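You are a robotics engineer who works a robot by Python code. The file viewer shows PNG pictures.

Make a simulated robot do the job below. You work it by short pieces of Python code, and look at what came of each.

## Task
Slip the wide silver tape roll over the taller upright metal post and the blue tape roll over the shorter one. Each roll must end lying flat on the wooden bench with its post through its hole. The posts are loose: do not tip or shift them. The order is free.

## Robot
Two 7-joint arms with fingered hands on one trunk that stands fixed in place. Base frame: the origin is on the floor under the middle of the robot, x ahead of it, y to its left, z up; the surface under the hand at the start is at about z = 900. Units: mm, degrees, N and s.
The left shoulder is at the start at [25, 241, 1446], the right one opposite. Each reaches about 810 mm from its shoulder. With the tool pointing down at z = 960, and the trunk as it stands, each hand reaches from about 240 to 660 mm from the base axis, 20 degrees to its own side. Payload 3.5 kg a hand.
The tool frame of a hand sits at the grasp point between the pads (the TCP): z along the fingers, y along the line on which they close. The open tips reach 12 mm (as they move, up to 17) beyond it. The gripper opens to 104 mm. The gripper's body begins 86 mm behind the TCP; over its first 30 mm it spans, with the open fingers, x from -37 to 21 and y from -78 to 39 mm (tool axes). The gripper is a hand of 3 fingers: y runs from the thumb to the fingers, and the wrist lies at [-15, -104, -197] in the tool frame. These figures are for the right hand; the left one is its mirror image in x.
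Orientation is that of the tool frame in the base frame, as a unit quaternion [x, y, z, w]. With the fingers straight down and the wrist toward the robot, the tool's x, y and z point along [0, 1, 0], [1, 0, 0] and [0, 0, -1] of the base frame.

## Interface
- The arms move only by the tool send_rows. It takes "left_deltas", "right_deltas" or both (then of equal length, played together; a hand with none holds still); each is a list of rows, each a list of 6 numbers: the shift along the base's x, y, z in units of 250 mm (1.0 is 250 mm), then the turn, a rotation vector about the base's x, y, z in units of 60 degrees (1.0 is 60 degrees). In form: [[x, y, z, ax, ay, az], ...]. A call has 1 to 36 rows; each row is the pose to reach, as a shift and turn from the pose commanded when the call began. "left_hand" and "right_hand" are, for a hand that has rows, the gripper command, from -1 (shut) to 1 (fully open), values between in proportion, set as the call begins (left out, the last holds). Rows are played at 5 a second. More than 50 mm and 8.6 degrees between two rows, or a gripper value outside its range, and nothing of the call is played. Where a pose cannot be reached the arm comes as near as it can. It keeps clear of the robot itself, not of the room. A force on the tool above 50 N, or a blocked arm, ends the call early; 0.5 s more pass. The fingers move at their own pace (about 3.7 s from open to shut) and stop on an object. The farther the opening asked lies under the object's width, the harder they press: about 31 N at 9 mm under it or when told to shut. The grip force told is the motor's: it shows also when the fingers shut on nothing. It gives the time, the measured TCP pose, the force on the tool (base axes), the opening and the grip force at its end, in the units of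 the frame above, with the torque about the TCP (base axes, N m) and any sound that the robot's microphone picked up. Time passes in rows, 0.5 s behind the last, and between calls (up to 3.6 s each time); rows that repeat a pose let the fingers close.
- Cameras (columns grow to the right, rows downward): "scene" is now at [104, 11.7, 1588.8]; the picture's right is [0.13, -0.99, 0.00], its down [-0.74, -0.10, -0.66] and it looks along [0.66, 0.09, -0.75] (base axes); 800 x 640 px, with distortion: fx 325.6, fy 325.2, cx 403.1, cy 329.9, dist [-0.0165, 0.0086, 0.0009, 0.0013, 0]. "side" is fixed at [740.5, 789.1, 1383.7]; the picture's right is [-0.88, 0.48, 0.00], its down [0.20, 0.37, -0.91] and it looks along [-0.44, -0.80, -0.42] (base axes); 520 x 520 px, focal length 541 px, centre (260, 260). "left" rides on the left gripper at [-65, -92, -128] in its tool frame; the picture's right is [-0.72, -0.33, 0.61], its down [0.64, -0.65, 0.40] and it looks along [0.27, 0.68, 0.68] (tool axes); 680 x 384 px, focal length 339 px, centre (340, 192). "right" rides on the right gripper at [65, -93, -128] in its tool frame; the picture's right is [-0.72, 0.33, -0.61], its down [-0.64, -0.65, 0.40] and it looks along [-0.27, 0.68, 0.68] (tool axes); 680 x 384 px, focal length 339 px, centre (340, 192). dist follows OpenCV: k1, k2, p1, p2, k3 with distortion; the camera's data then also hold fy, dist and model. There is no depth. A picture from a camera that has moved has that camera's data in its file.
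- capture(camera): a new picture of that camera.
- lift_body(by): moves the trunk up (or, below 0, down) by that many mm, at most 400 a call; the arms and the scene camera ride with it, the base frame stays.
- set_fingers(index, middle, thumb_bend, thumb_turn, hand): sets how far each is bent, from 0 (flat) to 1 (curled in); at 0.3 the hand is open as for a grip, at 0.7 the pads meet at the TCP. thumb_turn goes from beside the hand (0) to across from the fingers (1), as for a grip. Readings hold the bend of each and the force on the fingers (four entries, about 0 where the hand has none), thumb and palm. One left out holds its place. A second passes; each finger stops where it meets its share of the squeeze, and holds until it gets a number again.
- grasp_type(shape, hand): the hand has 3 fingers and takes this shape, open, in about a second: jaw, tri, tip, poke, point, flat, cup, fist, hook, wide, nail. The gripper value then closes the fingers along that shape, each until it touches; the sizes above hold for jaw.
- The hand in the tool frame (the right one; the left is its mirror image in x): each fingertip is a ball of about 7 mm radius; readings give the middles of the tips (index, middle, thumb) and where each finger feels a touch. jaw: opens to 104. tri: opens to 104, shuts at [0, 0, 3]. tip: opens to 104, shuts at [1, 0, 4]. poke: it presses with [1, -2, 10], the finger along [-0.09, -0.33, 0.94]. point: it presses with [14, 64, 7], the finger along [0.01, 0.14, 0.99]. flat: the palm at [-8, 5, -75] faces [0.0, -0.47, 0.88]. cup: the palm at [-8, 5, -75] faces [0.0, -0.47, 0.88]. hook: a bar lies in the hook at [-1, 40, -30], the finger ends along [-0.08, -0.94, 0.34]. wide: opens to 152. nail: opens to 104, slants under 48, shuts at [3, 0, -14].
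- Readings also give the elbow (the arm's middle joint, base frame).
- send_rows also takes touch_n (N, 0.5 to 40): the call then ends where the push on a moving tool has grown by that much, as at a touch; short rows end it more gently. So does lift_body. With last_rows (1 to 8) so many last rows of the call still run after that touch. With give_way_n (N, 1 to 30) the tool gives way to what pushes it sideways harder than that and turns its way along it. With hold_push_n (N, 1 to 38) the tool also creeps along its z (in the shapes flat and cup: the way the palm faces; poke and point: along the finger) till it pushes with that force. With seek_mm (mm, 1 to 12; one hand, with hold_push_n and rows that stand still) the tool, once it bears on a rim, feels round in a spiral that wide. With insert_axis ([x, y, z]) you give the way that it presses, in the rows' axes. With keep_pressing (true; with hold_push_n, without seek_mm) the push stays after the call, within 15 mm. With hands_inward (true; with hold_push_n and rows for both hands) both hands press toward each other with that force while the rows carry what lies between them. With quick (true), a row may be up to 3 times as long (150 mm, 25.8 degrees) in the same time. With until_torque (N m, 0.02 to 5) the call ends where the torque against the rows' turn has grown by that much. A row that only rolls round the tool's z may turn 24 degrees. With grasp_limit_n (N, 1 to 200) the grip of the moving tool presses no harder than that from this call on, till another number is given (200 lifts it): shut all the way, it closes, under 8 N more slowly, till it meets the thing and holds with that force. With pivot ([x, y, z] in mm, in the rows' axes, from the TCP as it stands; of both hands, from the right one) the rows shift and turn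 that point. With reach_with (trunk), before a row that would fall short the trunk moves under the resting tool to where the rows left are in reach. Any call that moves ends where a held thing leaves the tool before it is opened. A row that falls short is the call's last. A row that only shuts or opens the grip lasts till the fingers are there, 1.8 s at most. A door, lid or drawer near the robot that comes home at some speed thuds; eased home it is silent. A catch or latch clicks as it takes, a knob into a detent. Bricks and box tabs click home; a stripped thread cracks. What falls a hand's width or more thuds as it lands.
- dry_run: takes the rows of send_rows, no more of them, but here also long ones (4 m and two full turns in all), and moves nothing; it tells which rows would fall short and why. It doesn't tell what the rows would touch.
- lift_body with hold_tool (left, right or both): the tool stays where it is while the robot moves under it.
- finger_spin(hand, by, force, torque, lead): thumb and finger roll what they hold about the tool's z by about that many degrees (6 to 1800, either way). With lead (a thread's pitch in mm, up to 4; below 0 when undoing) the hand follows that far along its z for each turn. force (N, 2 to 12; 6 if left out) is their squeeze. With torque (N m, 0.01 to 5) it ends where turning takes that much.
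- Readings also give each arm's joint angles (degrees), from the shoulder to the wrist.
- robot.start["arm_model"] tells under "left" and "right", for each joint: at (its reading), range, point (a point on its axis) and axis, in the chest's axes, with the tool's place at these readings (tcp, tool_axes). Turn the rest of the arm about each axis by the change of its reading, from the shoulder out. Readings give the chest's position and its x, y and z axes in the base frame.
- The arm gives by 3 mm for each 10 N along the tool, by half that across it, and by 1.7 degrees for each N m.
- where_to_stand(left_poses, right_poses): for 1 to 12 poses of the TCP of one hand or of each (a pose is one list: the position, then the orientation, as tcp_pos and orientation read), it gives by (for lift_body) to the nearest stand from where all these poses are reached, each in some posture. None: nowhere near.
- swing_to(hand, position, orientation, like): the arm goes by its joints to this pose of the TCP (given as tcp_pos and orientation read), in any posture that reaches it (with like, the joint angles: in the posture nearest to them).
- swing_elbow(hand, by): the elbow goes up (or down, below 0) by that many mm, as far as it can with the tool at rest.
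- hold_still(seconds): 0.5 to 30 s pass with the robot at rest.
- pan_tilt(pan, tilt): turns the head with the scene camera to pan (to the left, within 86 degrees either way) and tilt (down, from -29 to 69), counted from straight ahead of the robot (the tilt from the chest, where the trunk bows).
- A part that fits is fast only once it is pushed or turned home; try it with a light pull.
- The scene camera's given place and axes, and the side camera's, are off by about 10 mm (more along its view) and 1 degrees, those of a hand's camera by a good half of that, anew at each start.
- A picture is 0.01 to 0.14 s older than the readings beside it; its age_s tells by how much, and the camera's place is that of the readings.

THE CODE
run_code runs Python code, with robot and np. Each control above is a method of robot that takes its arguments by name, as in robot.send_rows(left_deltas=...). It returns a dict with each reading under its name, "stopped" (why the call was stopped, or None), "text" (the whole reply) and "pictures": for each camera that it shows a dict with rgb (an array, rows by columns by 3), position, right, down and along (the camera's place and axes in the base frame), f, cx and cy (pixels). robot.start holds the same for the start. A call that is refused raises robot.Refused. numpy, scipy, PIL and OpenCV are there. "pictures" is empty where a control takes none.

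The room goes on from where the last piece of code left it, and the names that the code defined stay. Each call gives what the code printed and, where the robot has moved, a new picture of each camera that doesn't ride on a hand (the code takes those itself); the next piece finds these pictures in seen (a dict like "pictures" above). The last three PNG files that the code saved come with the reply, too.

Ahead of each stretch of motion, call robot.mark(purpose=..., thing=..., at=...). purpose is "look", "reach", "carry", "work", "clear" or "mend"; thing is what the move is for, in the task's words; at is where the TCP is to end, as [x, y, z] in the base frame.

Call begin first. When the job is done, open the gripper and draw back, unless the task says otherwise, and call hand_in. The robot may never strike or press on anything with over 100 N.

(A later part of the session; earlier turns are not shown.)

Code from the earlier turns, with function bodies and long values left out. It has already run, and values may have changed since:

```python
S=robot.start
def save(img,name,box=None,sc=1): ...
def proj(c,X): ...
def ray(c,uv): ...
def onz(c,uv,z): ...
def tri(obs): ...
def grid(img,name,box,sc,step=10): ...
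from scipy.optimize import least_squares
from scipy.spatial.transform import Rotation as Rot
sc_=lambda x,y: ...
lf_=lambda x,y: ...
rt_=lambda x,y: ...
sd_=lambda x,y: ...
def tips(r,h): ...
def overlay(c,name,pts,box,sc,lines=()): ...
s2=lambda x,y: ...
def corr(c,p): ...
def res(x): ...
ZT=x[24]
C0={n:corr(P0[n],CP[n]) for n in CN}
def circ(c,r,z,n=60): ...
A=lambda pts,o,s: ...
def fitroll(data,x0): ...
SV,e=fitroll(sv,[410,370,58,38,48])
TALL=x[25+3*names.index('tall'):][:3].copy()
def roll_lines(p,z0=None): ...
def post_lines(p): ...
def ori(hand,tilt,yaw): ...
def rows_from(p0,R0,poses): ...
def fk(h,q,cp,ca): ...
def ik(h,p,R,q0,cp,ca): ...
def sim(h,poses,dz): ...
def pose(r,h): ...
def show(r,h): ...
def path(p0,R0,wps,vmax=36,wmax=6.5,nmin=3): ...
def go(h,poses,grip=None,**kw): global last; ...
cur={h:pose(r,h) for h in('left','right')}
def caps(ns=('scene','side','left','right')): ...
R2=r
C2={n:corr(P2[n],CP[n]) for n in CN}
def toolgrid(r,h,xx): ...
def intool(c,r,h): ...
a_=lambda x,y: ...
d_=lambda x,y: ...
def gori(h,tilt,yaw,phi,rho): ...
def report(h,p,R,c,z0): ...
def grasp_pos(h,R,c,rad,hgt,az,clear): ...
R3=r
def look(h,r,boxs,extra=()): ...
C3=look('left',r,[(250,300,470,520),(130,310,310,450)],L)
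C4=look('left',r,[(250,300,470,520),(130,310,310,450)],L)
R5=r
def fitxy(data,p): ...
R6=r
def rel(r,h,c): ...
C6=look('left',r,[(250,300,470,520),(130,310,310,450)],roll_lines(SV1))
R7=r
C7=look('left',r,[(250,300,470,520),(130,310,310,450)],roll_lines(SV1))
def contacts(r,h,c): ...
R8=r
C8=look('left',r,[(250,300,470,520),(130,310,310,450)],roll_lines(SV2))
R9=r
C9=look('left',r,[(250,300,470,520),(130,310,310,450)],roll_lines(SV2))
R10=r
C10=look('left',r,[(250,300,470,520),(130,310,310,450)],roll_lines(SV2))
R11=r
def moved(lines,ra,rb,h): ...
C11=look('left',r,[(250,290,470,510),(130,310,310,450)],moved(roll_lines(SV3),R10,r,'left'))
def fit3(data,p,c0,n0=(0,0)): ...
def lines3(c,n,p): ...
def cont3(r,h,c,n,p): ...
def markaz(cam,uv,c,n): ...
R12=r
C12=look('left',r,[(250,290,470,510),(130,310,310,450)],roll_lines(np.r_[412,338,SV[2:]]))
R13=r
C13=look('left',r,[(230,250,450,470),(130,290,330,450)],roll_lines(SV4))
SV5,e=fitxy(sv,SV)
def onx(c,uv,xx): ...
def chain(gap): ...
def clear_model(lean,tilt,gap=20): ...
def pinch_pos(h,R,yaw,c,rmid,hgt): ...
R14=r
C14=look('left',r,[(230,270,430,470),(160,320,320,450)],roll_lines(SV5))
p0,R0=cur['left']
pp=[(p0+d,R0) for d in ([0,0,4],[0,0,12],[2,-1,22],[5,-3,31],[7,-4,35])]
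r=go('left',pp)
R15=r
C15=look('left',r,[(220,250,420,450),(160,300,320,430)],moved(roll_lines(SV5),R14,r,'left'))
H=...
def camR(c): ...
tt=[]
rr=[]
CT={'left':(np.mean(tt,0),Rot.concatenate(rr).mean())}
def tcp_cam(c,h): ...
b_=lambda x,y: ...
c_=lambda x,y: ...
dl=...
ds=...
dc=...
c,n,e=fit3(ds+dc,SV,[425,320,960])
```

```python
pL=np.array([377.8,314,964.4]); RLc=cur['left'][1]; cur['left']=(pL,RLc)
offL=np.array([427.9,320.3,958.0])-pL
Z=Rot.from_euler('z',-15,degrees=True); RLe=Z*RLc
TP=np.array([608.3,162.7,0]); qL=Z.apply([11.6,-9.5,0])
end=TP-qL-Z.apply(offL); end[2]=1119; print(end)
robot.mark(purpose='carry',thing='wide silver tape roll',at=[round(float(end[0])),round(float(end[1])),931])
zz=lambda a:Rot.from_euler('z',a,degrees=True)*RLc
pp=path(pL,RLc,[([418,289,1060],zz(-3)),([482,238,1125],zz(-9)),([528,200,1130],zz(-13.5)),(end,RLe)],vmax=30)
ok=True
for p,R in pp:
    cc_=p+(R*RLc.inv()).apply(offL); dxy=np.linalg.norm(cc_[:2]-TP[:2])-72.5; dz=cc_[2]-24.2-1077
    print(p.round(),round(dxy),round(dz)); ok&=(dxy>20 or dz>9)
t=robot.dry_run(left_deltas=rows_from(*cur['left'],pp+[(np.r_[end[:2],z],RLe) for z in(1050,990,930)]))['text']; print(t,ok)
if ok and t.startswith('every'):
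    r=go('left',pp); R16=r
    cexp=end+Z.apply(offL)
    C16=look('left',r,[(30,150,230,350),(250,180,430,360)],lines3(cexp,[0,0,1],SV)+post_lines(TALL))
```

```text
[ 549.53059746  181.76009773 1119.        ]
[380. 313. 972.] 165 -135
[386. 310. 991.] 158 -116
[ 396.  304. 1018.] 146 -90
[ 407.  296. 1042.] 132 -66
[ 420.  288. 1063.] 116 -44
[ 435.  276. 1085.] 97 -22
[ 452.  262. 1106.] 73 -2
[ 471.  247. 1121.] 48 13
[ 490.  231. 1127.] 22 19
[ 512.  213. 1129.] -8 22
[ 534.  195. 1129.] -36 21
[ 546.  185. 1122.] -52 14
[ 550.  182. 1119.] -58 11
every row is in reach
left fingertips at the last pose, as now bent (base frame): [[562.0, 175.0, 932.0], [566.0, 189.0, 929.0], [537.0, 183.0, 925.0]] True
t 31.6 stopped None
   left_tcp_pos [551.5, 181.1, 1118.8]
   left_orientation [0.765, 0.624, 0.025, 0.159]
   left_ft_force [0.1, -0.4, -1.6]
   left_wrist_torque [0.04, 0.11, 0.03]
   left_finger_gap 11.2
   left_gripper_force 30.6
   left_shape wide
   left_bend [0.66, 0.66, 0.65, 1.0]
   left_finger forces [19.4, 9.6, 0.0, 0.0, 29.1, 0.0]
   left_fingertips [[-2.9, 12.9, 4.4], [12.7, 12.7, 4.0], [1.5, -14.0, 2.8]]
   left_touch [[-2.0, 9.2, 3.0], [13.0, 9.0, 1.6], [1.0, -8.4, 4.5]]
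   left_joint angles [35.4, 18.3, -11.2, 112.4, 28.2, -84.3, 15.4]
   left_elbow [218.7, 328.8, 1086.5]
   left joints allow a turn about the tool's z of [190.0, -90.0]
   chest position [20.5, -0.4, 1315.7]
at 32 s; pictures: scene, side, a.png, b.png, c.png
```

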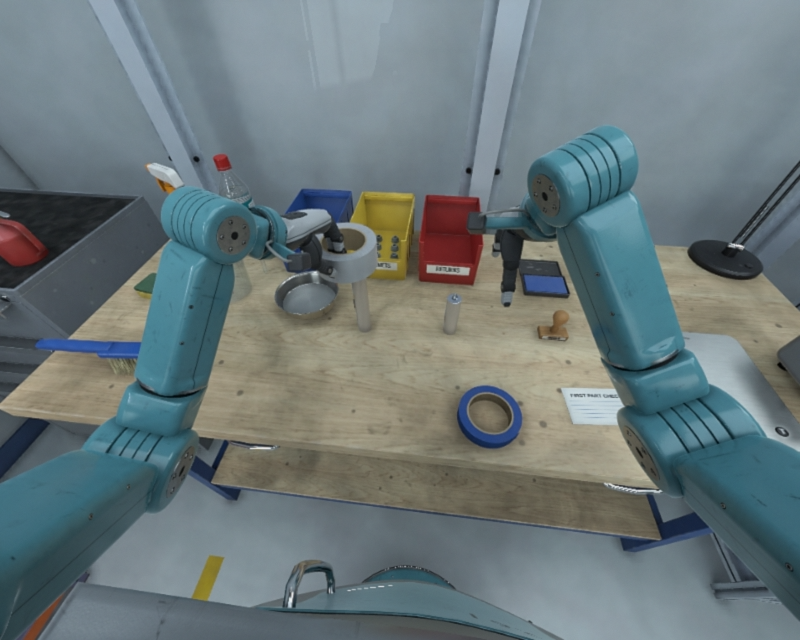

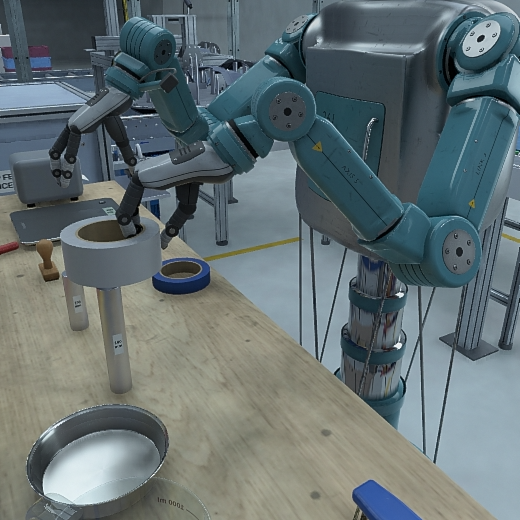

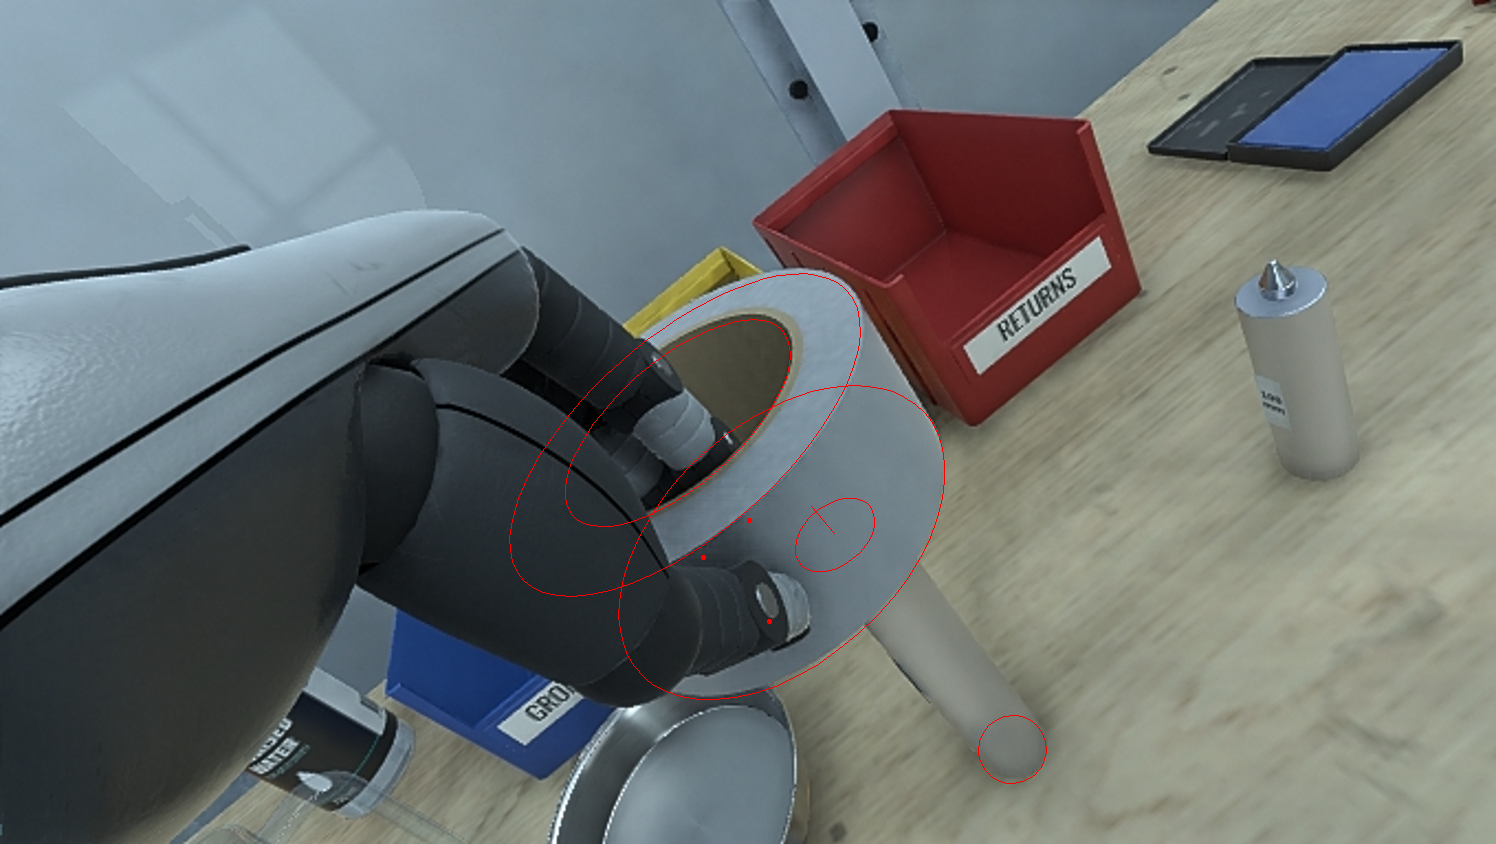

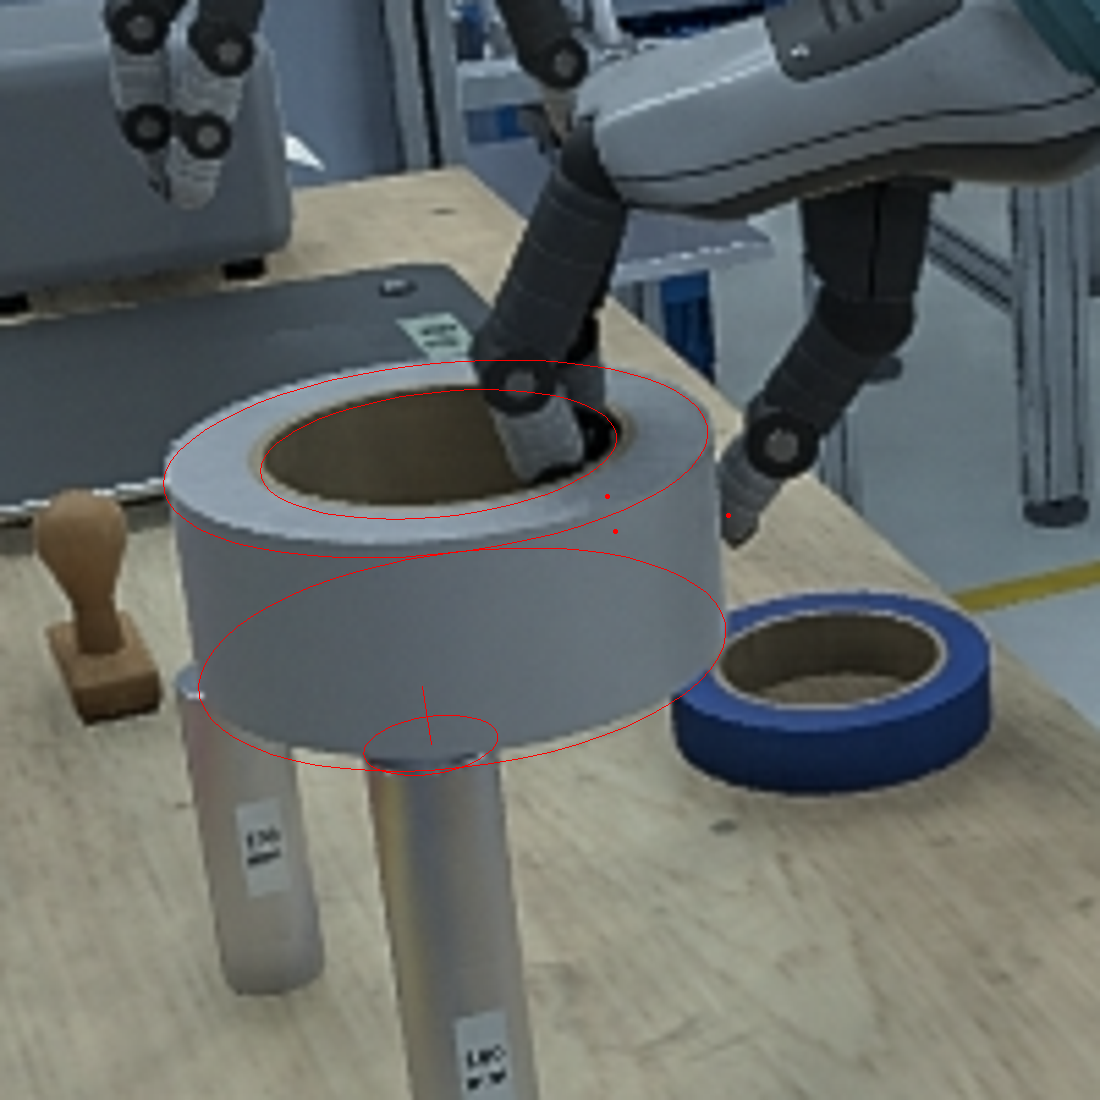

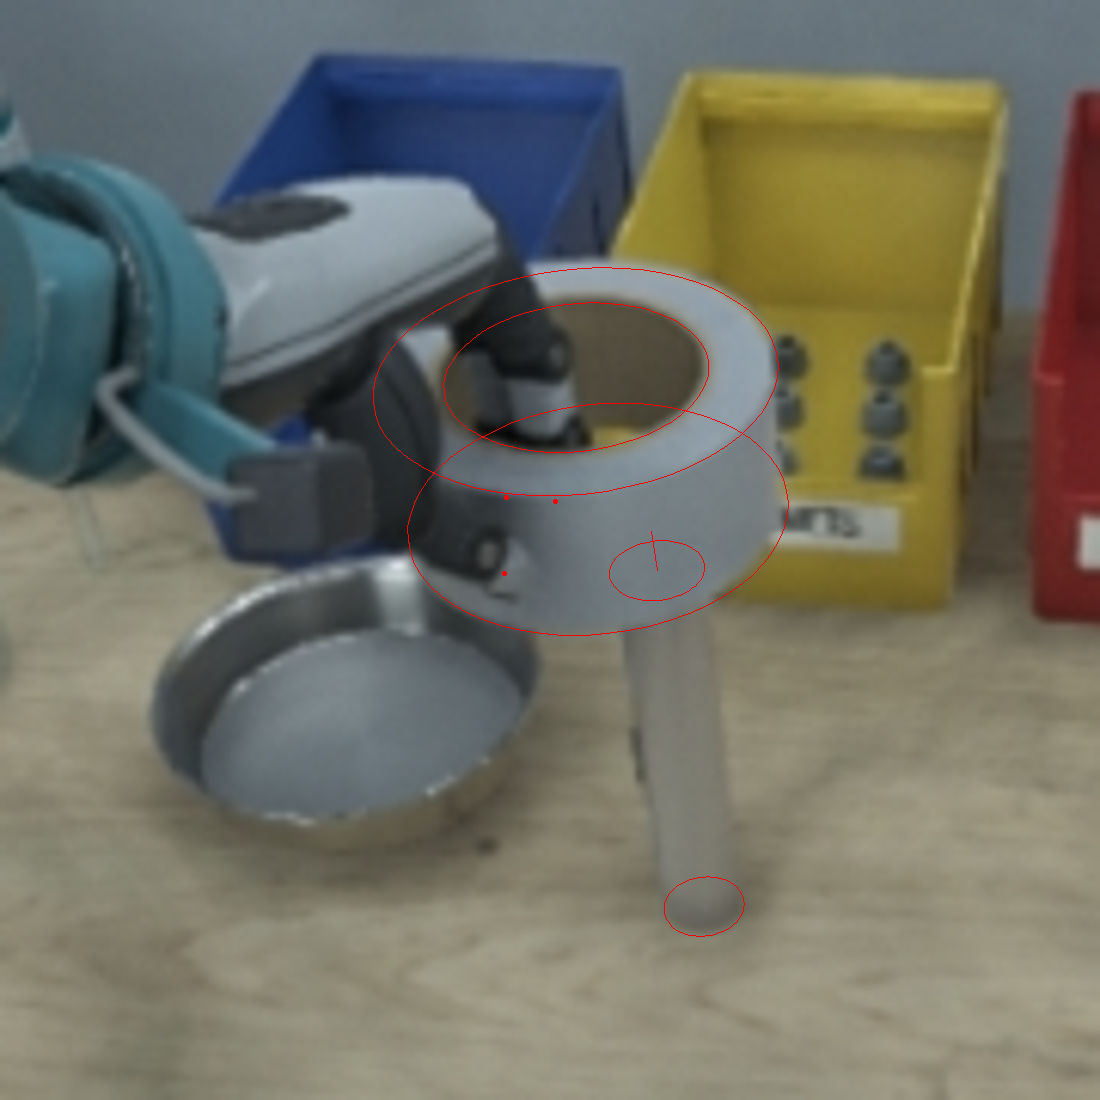

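```python
b_=lambda x,y:(30+x/5.5,150+y/5.5); c_=lambda x,y:(250+x/6.111,180+y/6.111)
def fitpost(edges,x0):
    def f(q):
        r=[]
        for cam,uv in edges:
            d=ray(cam,uv)[:,:2]; d/=np.linalg.norm(d,axis=1,keepdims=True); v=q[:2]-cam['position'][:2]
            r+=list(np.abs(d[:,0]*v[1]-d[:,1]*v[0])-q[2])
        return r
    s=least_squares(f,[x0[0],x0[1],15]); return s.x.round(1),s.fun.round(1)
E=[(C16['left'],[d_(868,626),d_(960,738),d_(918,566),d_(1035,718)]),(C16['side'],[b_(368,780),b_(412,1095),b_(500,770),b_(538,1095)]),(C16['scene'],[c_(623,640),c_(658,890),c_(712,630),c_(739,890)])]
print(fitpost(E,TP))
dl=[(C16['left'],'ot',[d_(800,268),d_(860,315),d_(700,300),d_(790,468),d_(700,546)]),(C16['left'],'it',[d_(760,313),d_(792,345),d_(690,336),d_(760,427),d_(680,498)]),(C16['left'],'ob',[d_(945,470),d_(860,628),d_(730,696)])]
ds=[(C16['side'],'ot',[b_(166,475),b_(400,542),b_(400,366),b_(250,532),b_(600,510),b_(711,435)]),(C16['side'],'it',[b_(263,462),b_(420,388),b_(619,435),b_(400,506)]),(C16['side'],'ob',[b_(420,757),b_(600,727),b_(260,738)])]
dc=[(C16['scene'],'ot',[c_(600,259),c_(778,365),c_(560,492),c_(700,455)]),(C16['scene'],'it',[c_(590,297),c_(706,365),c_(560,449),c_(443,385)]),(C16['scene'],'ob',[c_(570,632),c_(720,595)])]
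for dd in(dl,ds,ds+dc,dl+ds+dc):
    c,n,e=fit3(dd,SV,cexp); print(c.round(1),np.degrees(n[:2]).round(1),round(e,2))
print('exp',cexp)
for nm,o in {'iPIPcap':[(C16['scene'],c_(555,353)),(C16['left'],d_(659,364))],'mPIP':[(C16['scene'],c_(478,320)),(C16['side'],b_(512,365))]}.items():
    X,e=tri(o); print(nm,X.round(1),e)
print('short',tri([(C16['left'],d_(1282,292)),(C2['right'],(501/2.2,383/2.2)),(C0['side'],sd_(215,368))]))
```

```text
(array([607.9, 161. ,  14.6]), array([-2.1, -0.1,  0.5,  1.1,  0. ,  0.8,  0.3, -0.7,  0.1,  2. , -0.4,
       -1.6]))
[ 600.3  173.5 1112.9] [-0.7  0.8] 0.46
[ 598.6  173.3 1113.6] [-1.  -0.9] 0.49
[ 599.2  175.8 1114.7] [-0.8 -1. ] 0.63
[ 599.1  175.1 1114.4] [-0.9 -0.9] 0.83
exp [ 599.55404134  174.87859627 1112.6       ]
iPIPcap [ 563.9  167.5 1166.1] [array([0.3, 0.4]), array([-1.7, -0.4])]
mPIP [ 587.  196. 1161.] [array([ 0.1, -0.1]), array([0.1, 0.1])]
short (array([ 621.62382955,  -30.83684057, 1000.81634362]), [array([-2.6,  0.8]), array([0.9, 1.4]), array([ 0.5, -0.3])])
at 32 s; pictures: none, as the robot has not moved
```

```python
end2=end+[1.0,-1.4,0]
pp=[(np.r_[end2[:2],z],RLe) for z in(1115,1106,1094,1081,1067,1054,1043,1037)]
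r=go('left',pp); R17=r
cexp=pp[-1][0]+Z.apply(offL)
C17=look('left',r,[(30,200,230,400),(280,210,420,350)],lines3(cexp,[0,0,1],SV)+post_lines(TALL))
```

```text
t 33.6 stopped None
   left_tcp_pos [551.1, 180.7, 1038.3]
   left_orientation [0.765, 0.624, 0.026, 0.16]
   left_ft_force [-0.7, -0.7, -3.0]
   left_wrist_torque [0.02, 0.1, 0.0]
   left_finger_gap 10.5
   left_gripper_force 31.1
   left_shape wide
   left_bend [0.67, 0.65, 0.65, 1.0]
   left_finger forces [17.8, 12.2, 0.1, 0.0, 29.2, 0.0]
   left_fingertips [[-5.1, 11.9, 4.3], [12.7, 13.8, 4.6], [3.7, -13.5, 1.6]]
   left_touch [[-5.2, 7.7, 3.2], [12.5, 10.0, 2.6], [3.0, -9.5, 4.2]]
   left_joint angles [25.5, 18.1, -12.3, 107.9, 25.5, -70.6, 12.0]
   left_elbow [174.3, 327.9, 1058.7]
   left joints allow a turn about the tool's z of [180.0, -120.0]
   chest position [20.5, -0.3, 1315.7]
at 34 s; pictures: scene, side, a.png, b.png, c.png
```

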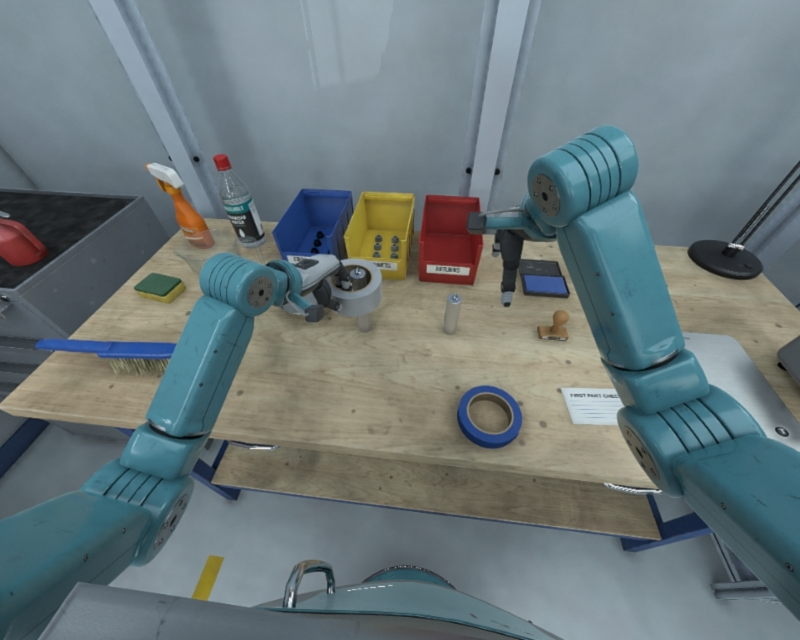

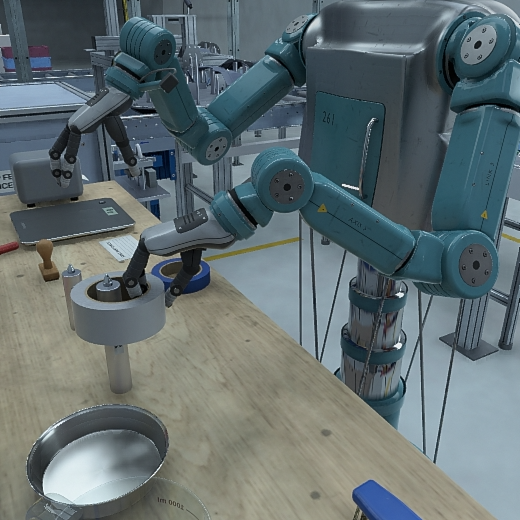

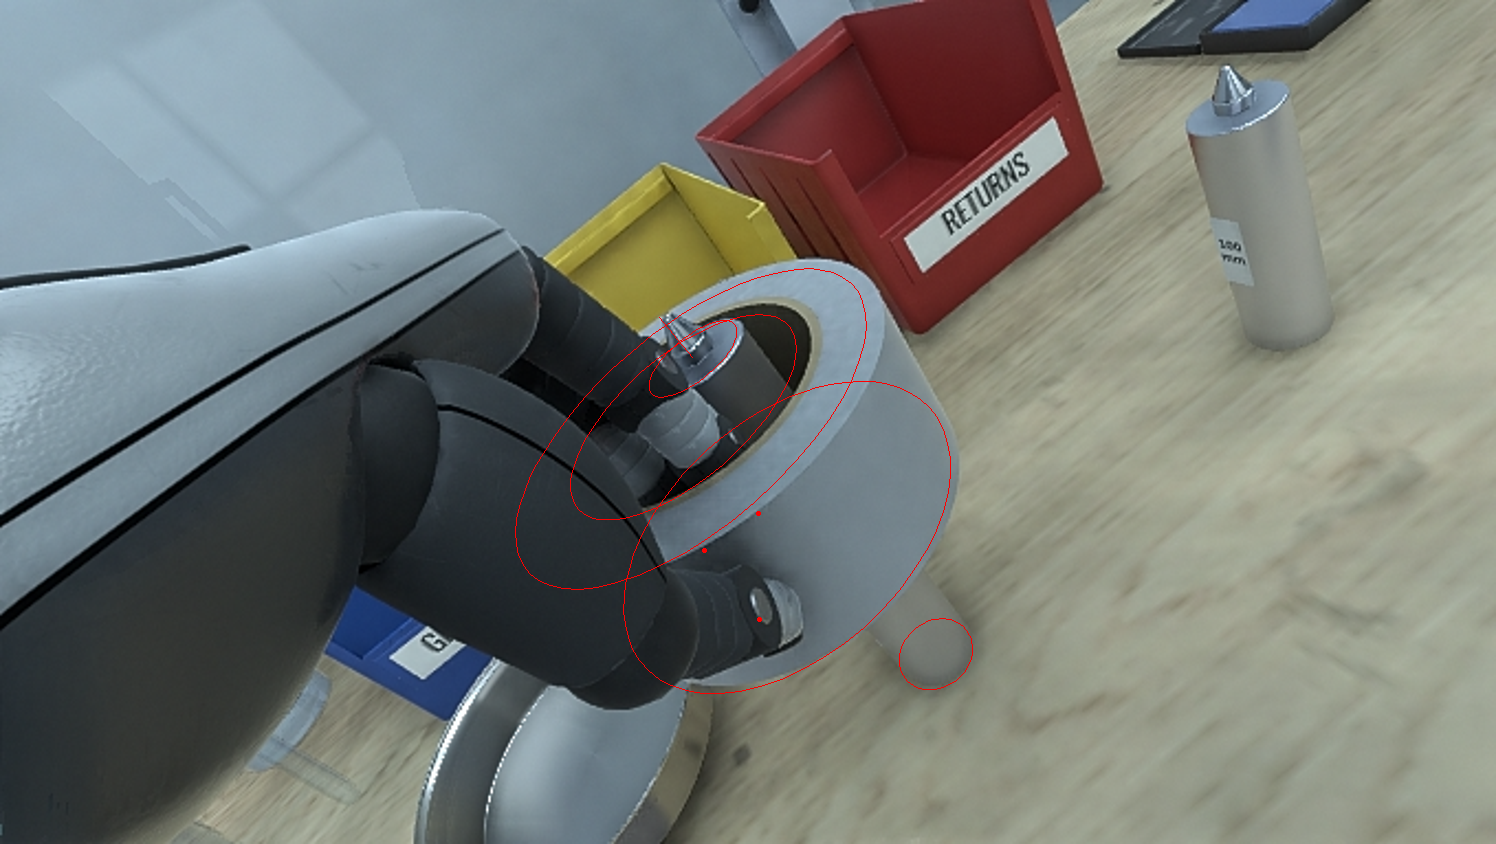

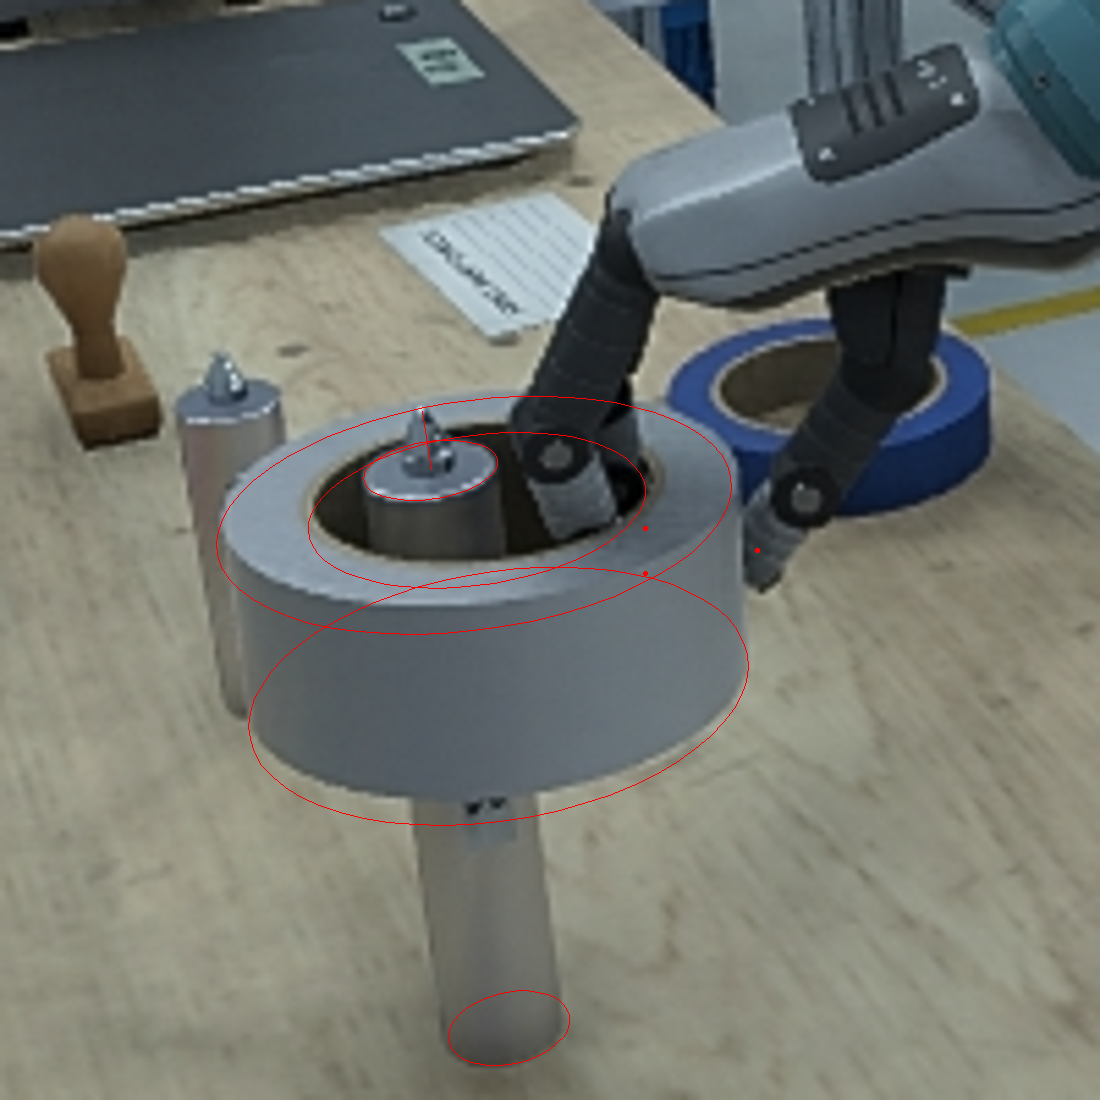

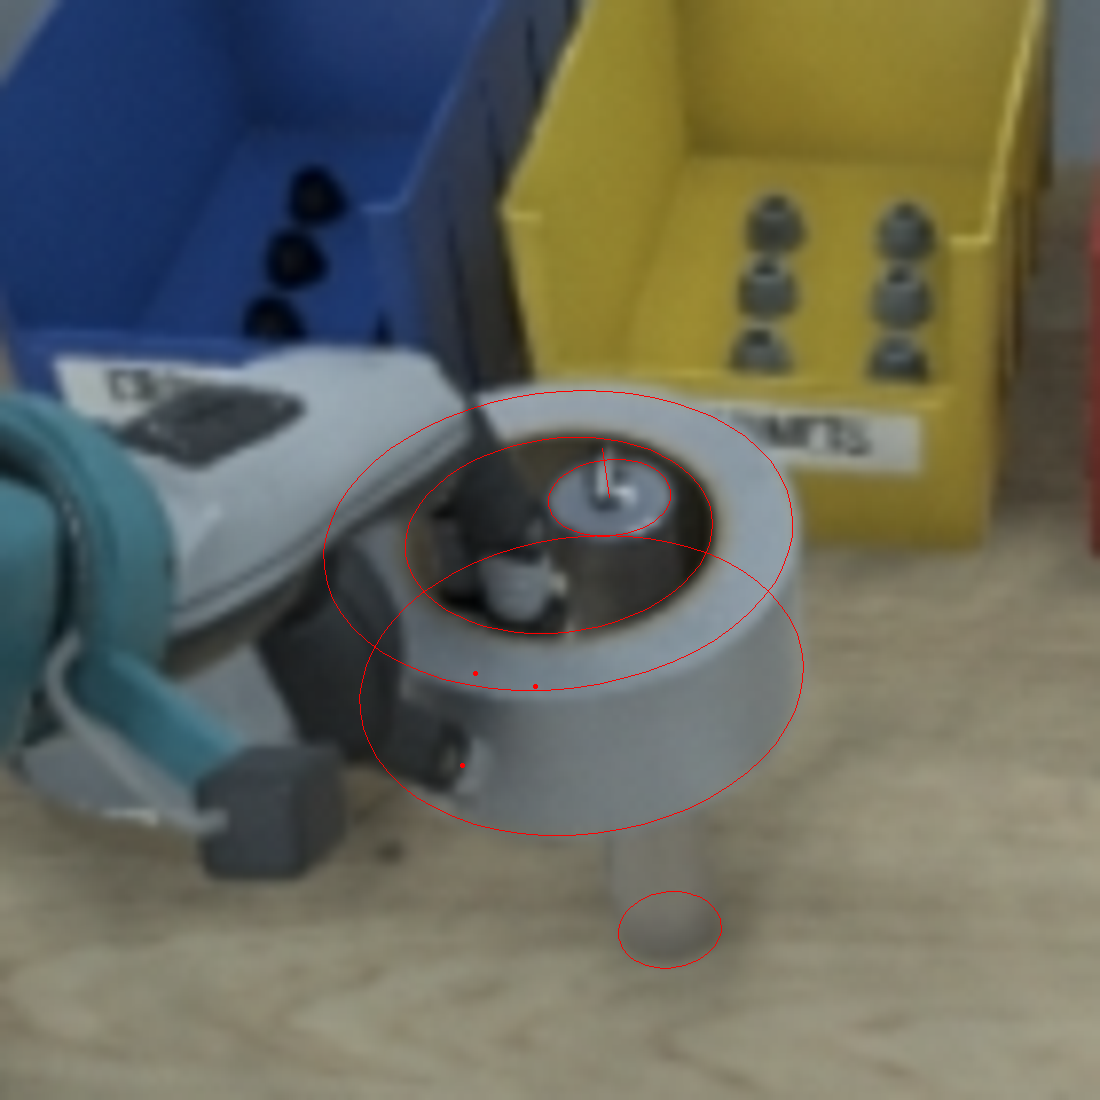

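```python
b_=lambda x,y:(30+x/5.5,200+y/5.5); c_=lambda x,y:(280+x/7.857,210+y/7.857)
dl=[(C17['left'],'ot',[d_(820,259),d_(884,315),d_(700,300),d_(800,470),d_(700,546)]),(C17['left'],'it',[d_(775,303),d_(812,340),d_(770,428),d_(680,497)]),(C17['left'],'ob',[d_(959,465),d_(860,630),d_(730,688)])]
ds=[(C17['side'],'ot',[b_(221,525),b_(440,604),b_(500,391),b_(300,590),b_(640,566),b_(737,472)]),(C17['side'],'it',[b_(313,510),b_(500,423),b_(647,480),b_(440,561)]),(C17['side'],'ob',[b_(450,798),b_(650,755),b_(300,765)])]
dc=[(C17['scene'],'ot',[c_(600,380),c_(800,530),c_(540,695),c_(720,645)]),(C17['scene'],'it',[c_(580,431),c_(717,525),c_(550,635),c_(408,545)]),(C17['scene'],'ob',[c_(560,835),c_(720,790)])]
for dd in(dl,ds,ds+dc,dl+ds+dc):
    c,n,e=fit3(dd,SV,cexp); print(c.round(1),np.degrees(n[:2]).round(1),round(e,2))
print('exp',cexp)
print('tip',tri([(C17['left'],d_(668,314)),(C17['side'],b_(422,408)),(C17['scene'],c_(604,445))]))
p,R=pose(R17,'left'); print('mPIP',p+R.apply(pose(R15,'left')[1].inv().apply(np.array([427.5-15.6,320.7+12.8,958.1+46])-pL)))
```

```text
[ 600.4  169.3 1030.6] [-1.1 -0.3] 0.67
[ 597.6  164.  1029.5] [-2.2 -1.4] 0.61
[ 599.   172.3 1033.8] [-1.9 -2. ] 0.7
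[ 598.4  171.5 1033.2] [-1.6 -2.1] 1.24
exp [ 600.55404134  173.47859627 1030.6       ]
tip (array([ 607.42488218,  160.25980056, 1076.0058315 ]), [array([-2.2,  0.1]), array([0., 0.]), array([0.6, 0.4])])
mPIP [ 588.73777517  190.7693385  1078.31445117]
at 34 s; pictures: none, as the robot has not moved
```

```python
zs=(1032,1021,1007,992,977,963,951,942,936,932.5,930.5,929.5)
pp=[(np.r_[end2[:2]+np.array([0,.8])*(1037-z)/107,z],RLe) for z in zs]
r=go('left',pp); R18=r
cexp=np.array([599,171.3,ZT+24.2])
C18=look('left',r,[(40,240,260,460),(280,240,420,380)],lines3(cexp,[0,0,1],SV)+post_lines(TALL))
```

```text
t 36.3 stopped None
   left_tcp_pos [551.3, 181.7, 931.3]
   left_orientation [0.764, 0.624, 0.023, 0.159]
   left_ft_force [0.3, 0.4, -2.1]
   left_wrist_torque [-0.03, 0.11, 0.01]
   left_finger_gap 11.0
   left_gripper_force 31.2
   left_shape wide
   left_bend [0.66, 0.67, 0.65, 1.0]
   left_finger forces [20.0, 9.2, 0.0, 0.0, 28.7, 0.1]
   left_fingertips [[-2.5, 12.9, 3.4], [10.9, 12.0, 2.5], [-0.4, -13.4, 2.9]]
   left_touch [[-3.6, 8.7, 3.0], [10.8, 7.9, 2.3], [0.2, -10.0, 3.8]]
   left_joint angles [18.0, 16.7, -14.3, 95.1, 24.6, -51.7, 6.4]
   left_elbow [140.4, 323.5, 1040.3]
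   left joints allow a turn about the tool's z of [120.0, -40.0]
   chest position [20.6, -0.3, 1315.7]
at 36 s; pictures: scene, side, a.png, b.png, c.png
```

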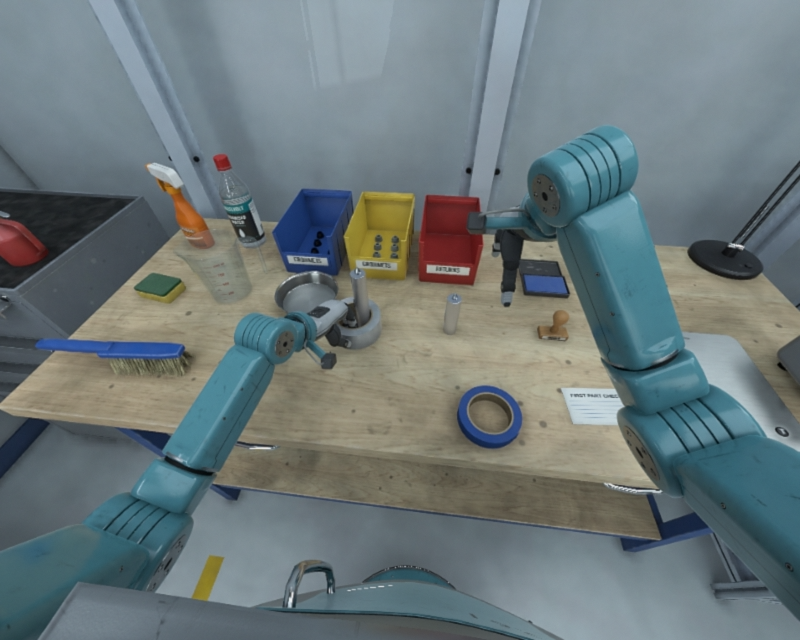

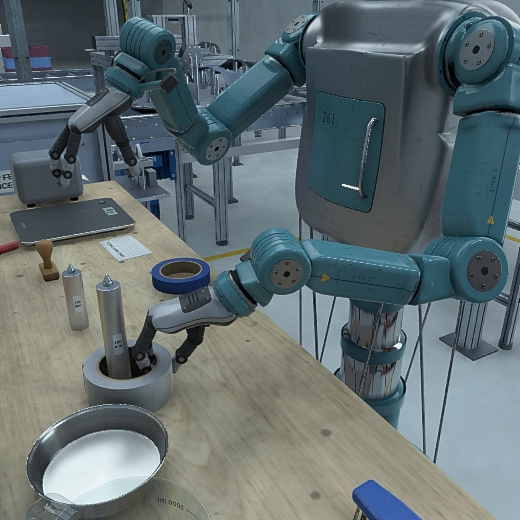

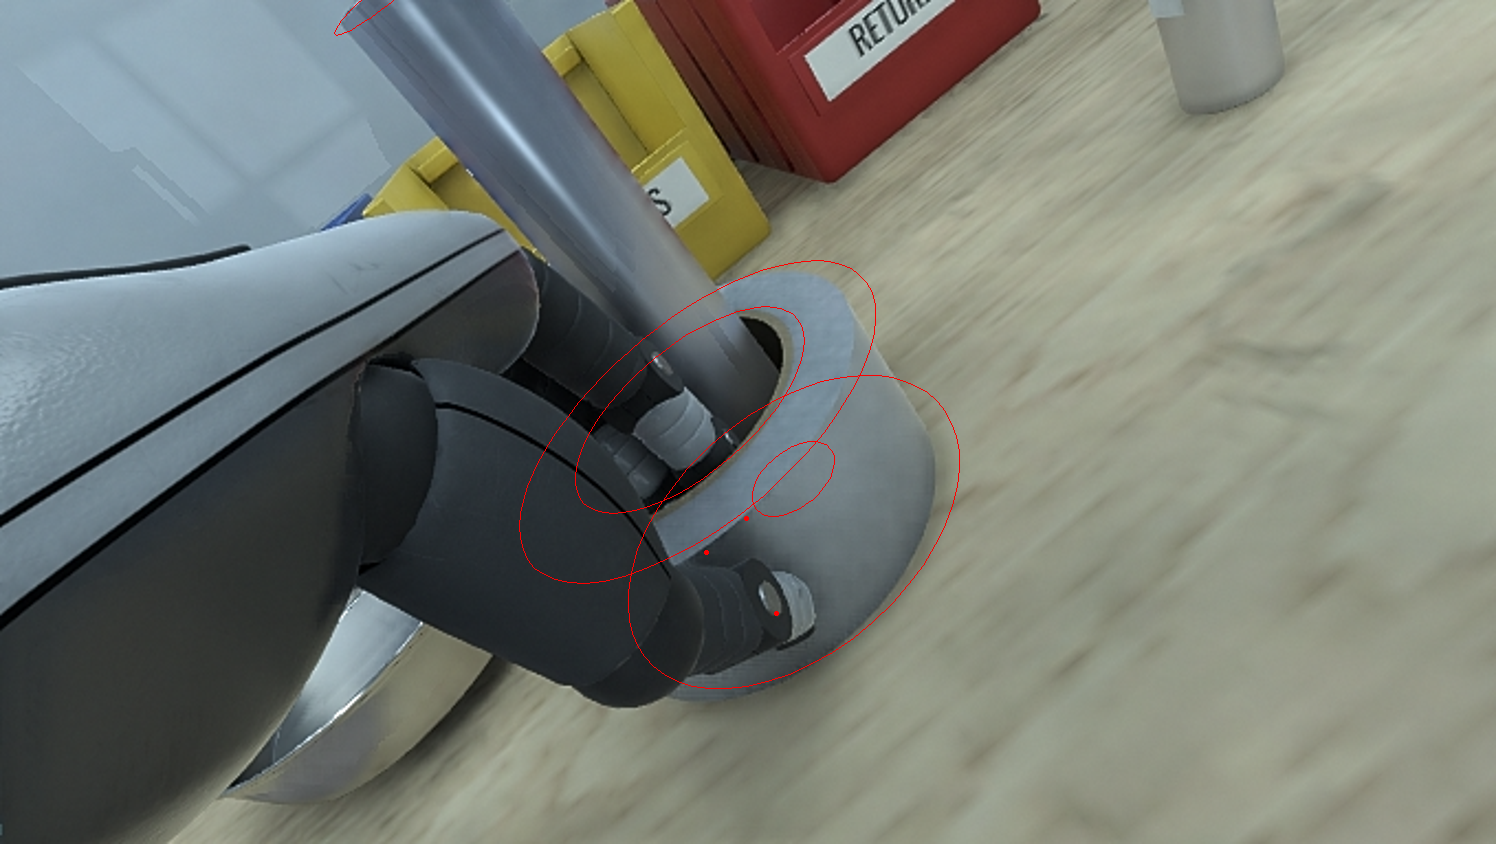

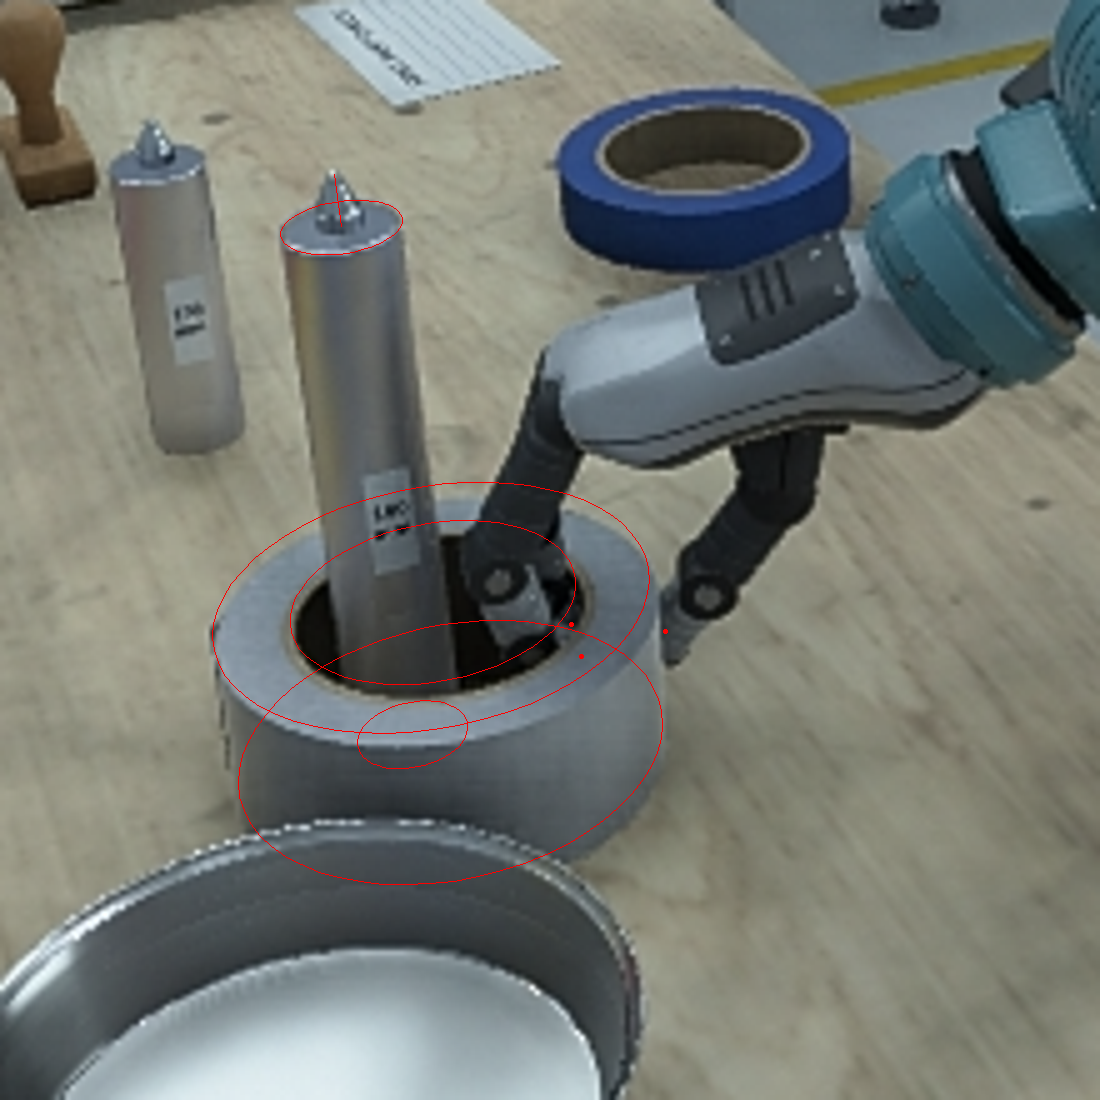

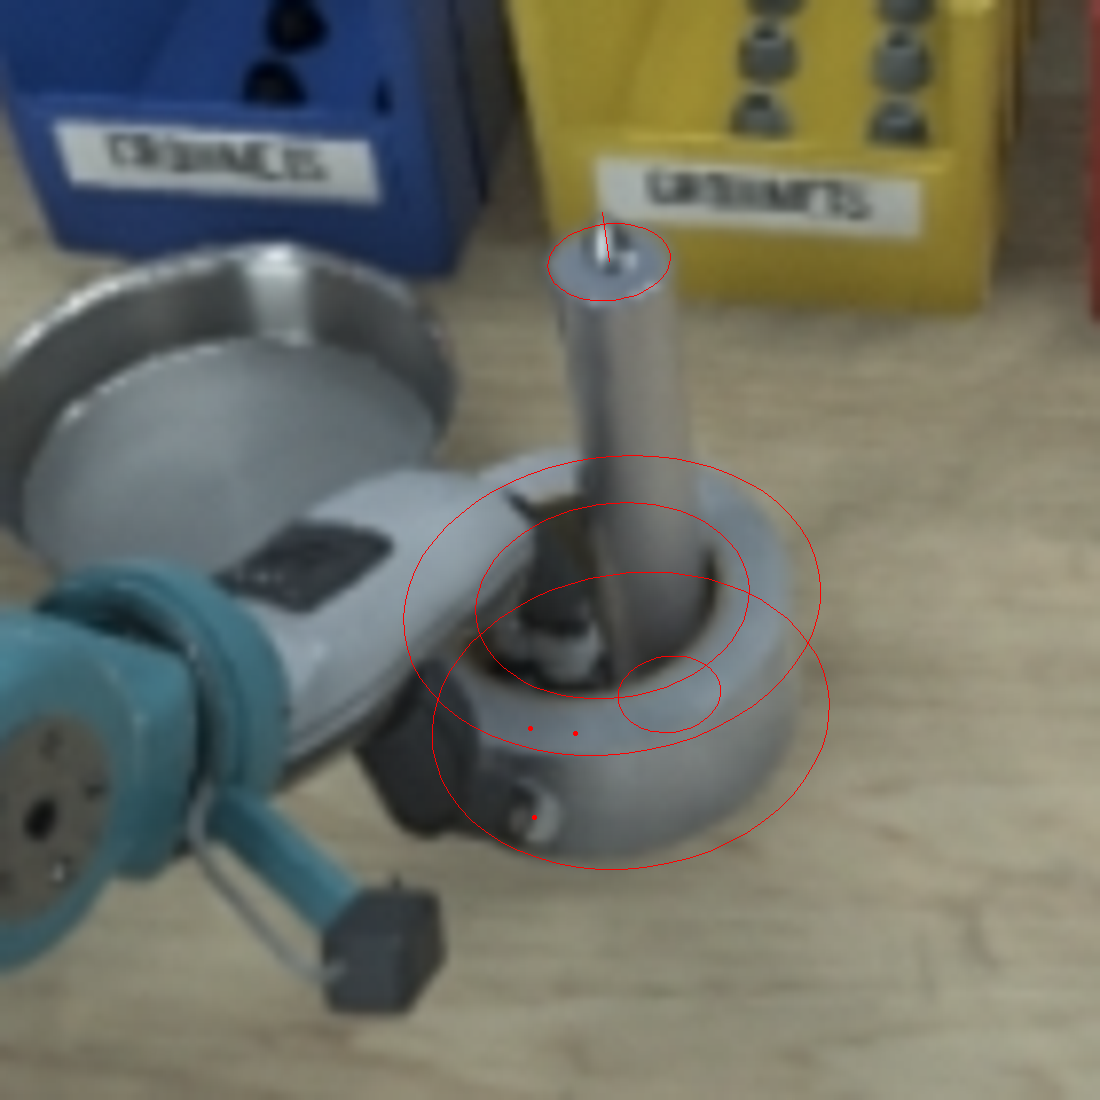

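```python
b_=lambda x,y:(40+x/5,240+y/5); c_=lambda x,y:(280+x/7.857,240+y/7.857)
dl=[(C18['left'],'ot',[d_(790,269),d_(854,325),d_(730,284),d_(790,468),d_(700,550)]),(C18['left'],'it',[d_(750,317),d_(783,355),d_(750,432),d_(680,501)]),(C18['left'],'ob',[d_(936,470),d_(860,628),d_(730,700)])]
ds=[(C18['side'],'ot',[b_(215,645),b_(400,746),b_(460,497),b_(280,725),b_(580,690),b_(657,585)]),(C18['side'],'it',[b_(295,630),b_(455,534),b_(584,600),b_(420,691)])]
dc=[(C18['scene'],'ot',[c_(560,448),c_(793,580),c_(570,747),c_(720,700)]),(C18['scene'],'it',[c_(570,495),c_(718,580),c_(570,688)]),(C18['scene'],'ob',[c_(590,858),c_(740,805)])]
for dd in(dl,ds,ds+dc,dl+ds+dc):
    c,n,e=fit3(dd,SV,cexp); print(c.round(1),np.degrees(n[:2]).round(1),round(e,2))
print(fitpost([(C18['left'],[d_(348,35),d_(530,240),d_(503,0),d_(715,282)]),(C18['side'],[b_(305,400),b_(337,640),b_(422,400),b_(452,640)]),(C18['scene'],[c_(610,650),c_(702,540)])],TP))
```

```text
[600.2 177.5 925.8] [-1.5  0.8] 0.42
[600.1 182.4 928.8] [ 0.1 -1.7] 0.66
[599.9 180.5 927.6] [-0.1 -1.5] 0.56
[600.7 178.9 926.7] [-2.  -0.4] 1.15
(array([608. , 160.3,  14.9]), array([-0.4, -0.8,  0.7,  1. , -0.4,  0.7, -0.2, -0.5,  1.5, -1.7]))
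at 36 s; pictures: none, as the robot has not moved
```

```python
p0=cur['left'][0]
r=go('left',[(p0+[0,-1.8,-.7],RLe),(p0+[0,-2.2,-2.2],RLe)])
robot.mark(purpose='clear',thing='wide silver tape roll',at=[400,300,1060])
r=go('left',[cur['left']],grip=-0.63); R19=r
C19=look('left',r,[(40,240,260,460),(280,240,420,380)],lines3(np.array([600.3,177,ZT+24.2]),[0,0,1],SV)+post_lines(TALL))
rel(r,'left',np.array([600.3,177]))
```

```text
t 36.8 stopped None
   left_tcp_pos [550.9, 178.8, 930.4]
   left_orientation [0.764, 0.624, 0.023, 0.159]
   left_ft_force [1.3, 0.0, 1.3]
   left_wrist_torque [0.0, 0.14, -0.01]
   left_finger_gap 11.1
   left_gripper_force 31.1
   left_shape wide
   left_bend [0.66, 0.66, 0.65, 1.0]
   left_finger forces [20.3, 10.2, 0.0, 0.1, 29.6, 0.0]
   left_fingertips [[-3.1, 12.8, 3.3], [11.3, 12.8, 3.9], [2.0, -13.7, 1.8]]
   left_touch [[-3.8, 8.9, 2.5], [11.1, 9.0, 2.8], [1.4, -9.3, 3.7]]
   left_joint angles [17.9, 16.4, -14.4, 95.2, 24.1, -51.7, 6.6]
   left_elbow [139.0, 319.4, 1040.5]
   left joints allow a turn about the tool's z of [120.0, -40.0]
   chest position [20.3, -0.5, 1315.8]
t 38.1 stopped None
   left_tcp_pos [551.0, 179.3, 928.0]
   left_orientation [0.765, 0.623, 0.024, 0.159]
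   left_ft_force [0.6, 0.5, 0.3]
   left_mean force [-0.08, 0.27, 1.08]
   left_wrist_torque [0.02, -0.01, -0.01]
   left_finger_gap 28.8
   left_gripper_force 0.0
   left_shape wide
   left_bend [0.59, 0.59, 0.58, 1.0]
   left_finger forces [0.0, 0.0, 0.1, 0.0, 0.0, 0.1]
   left_fingertips [[-5.9, 20.2, 3.8], [10.8, 22.0, 4.5], [-0.5, -22.9, 3.2]]
   left_joint angles [17.7, 16.4, -14.4, 95.0, 24.1, -51.2, 6.5]
   left_elbow [142.2, 322.4, 1043.1]
   left joints allow a turn about the tool's z of [120.0, -40.0]
   chest position [20.3, -0.4, 1315.7]
31.5 -166.0 29.5
26.3 162.0 26.6
70.5 176.0 17.4
at 38 s; pictures: scene, side, a.png, b.png, c.png
```

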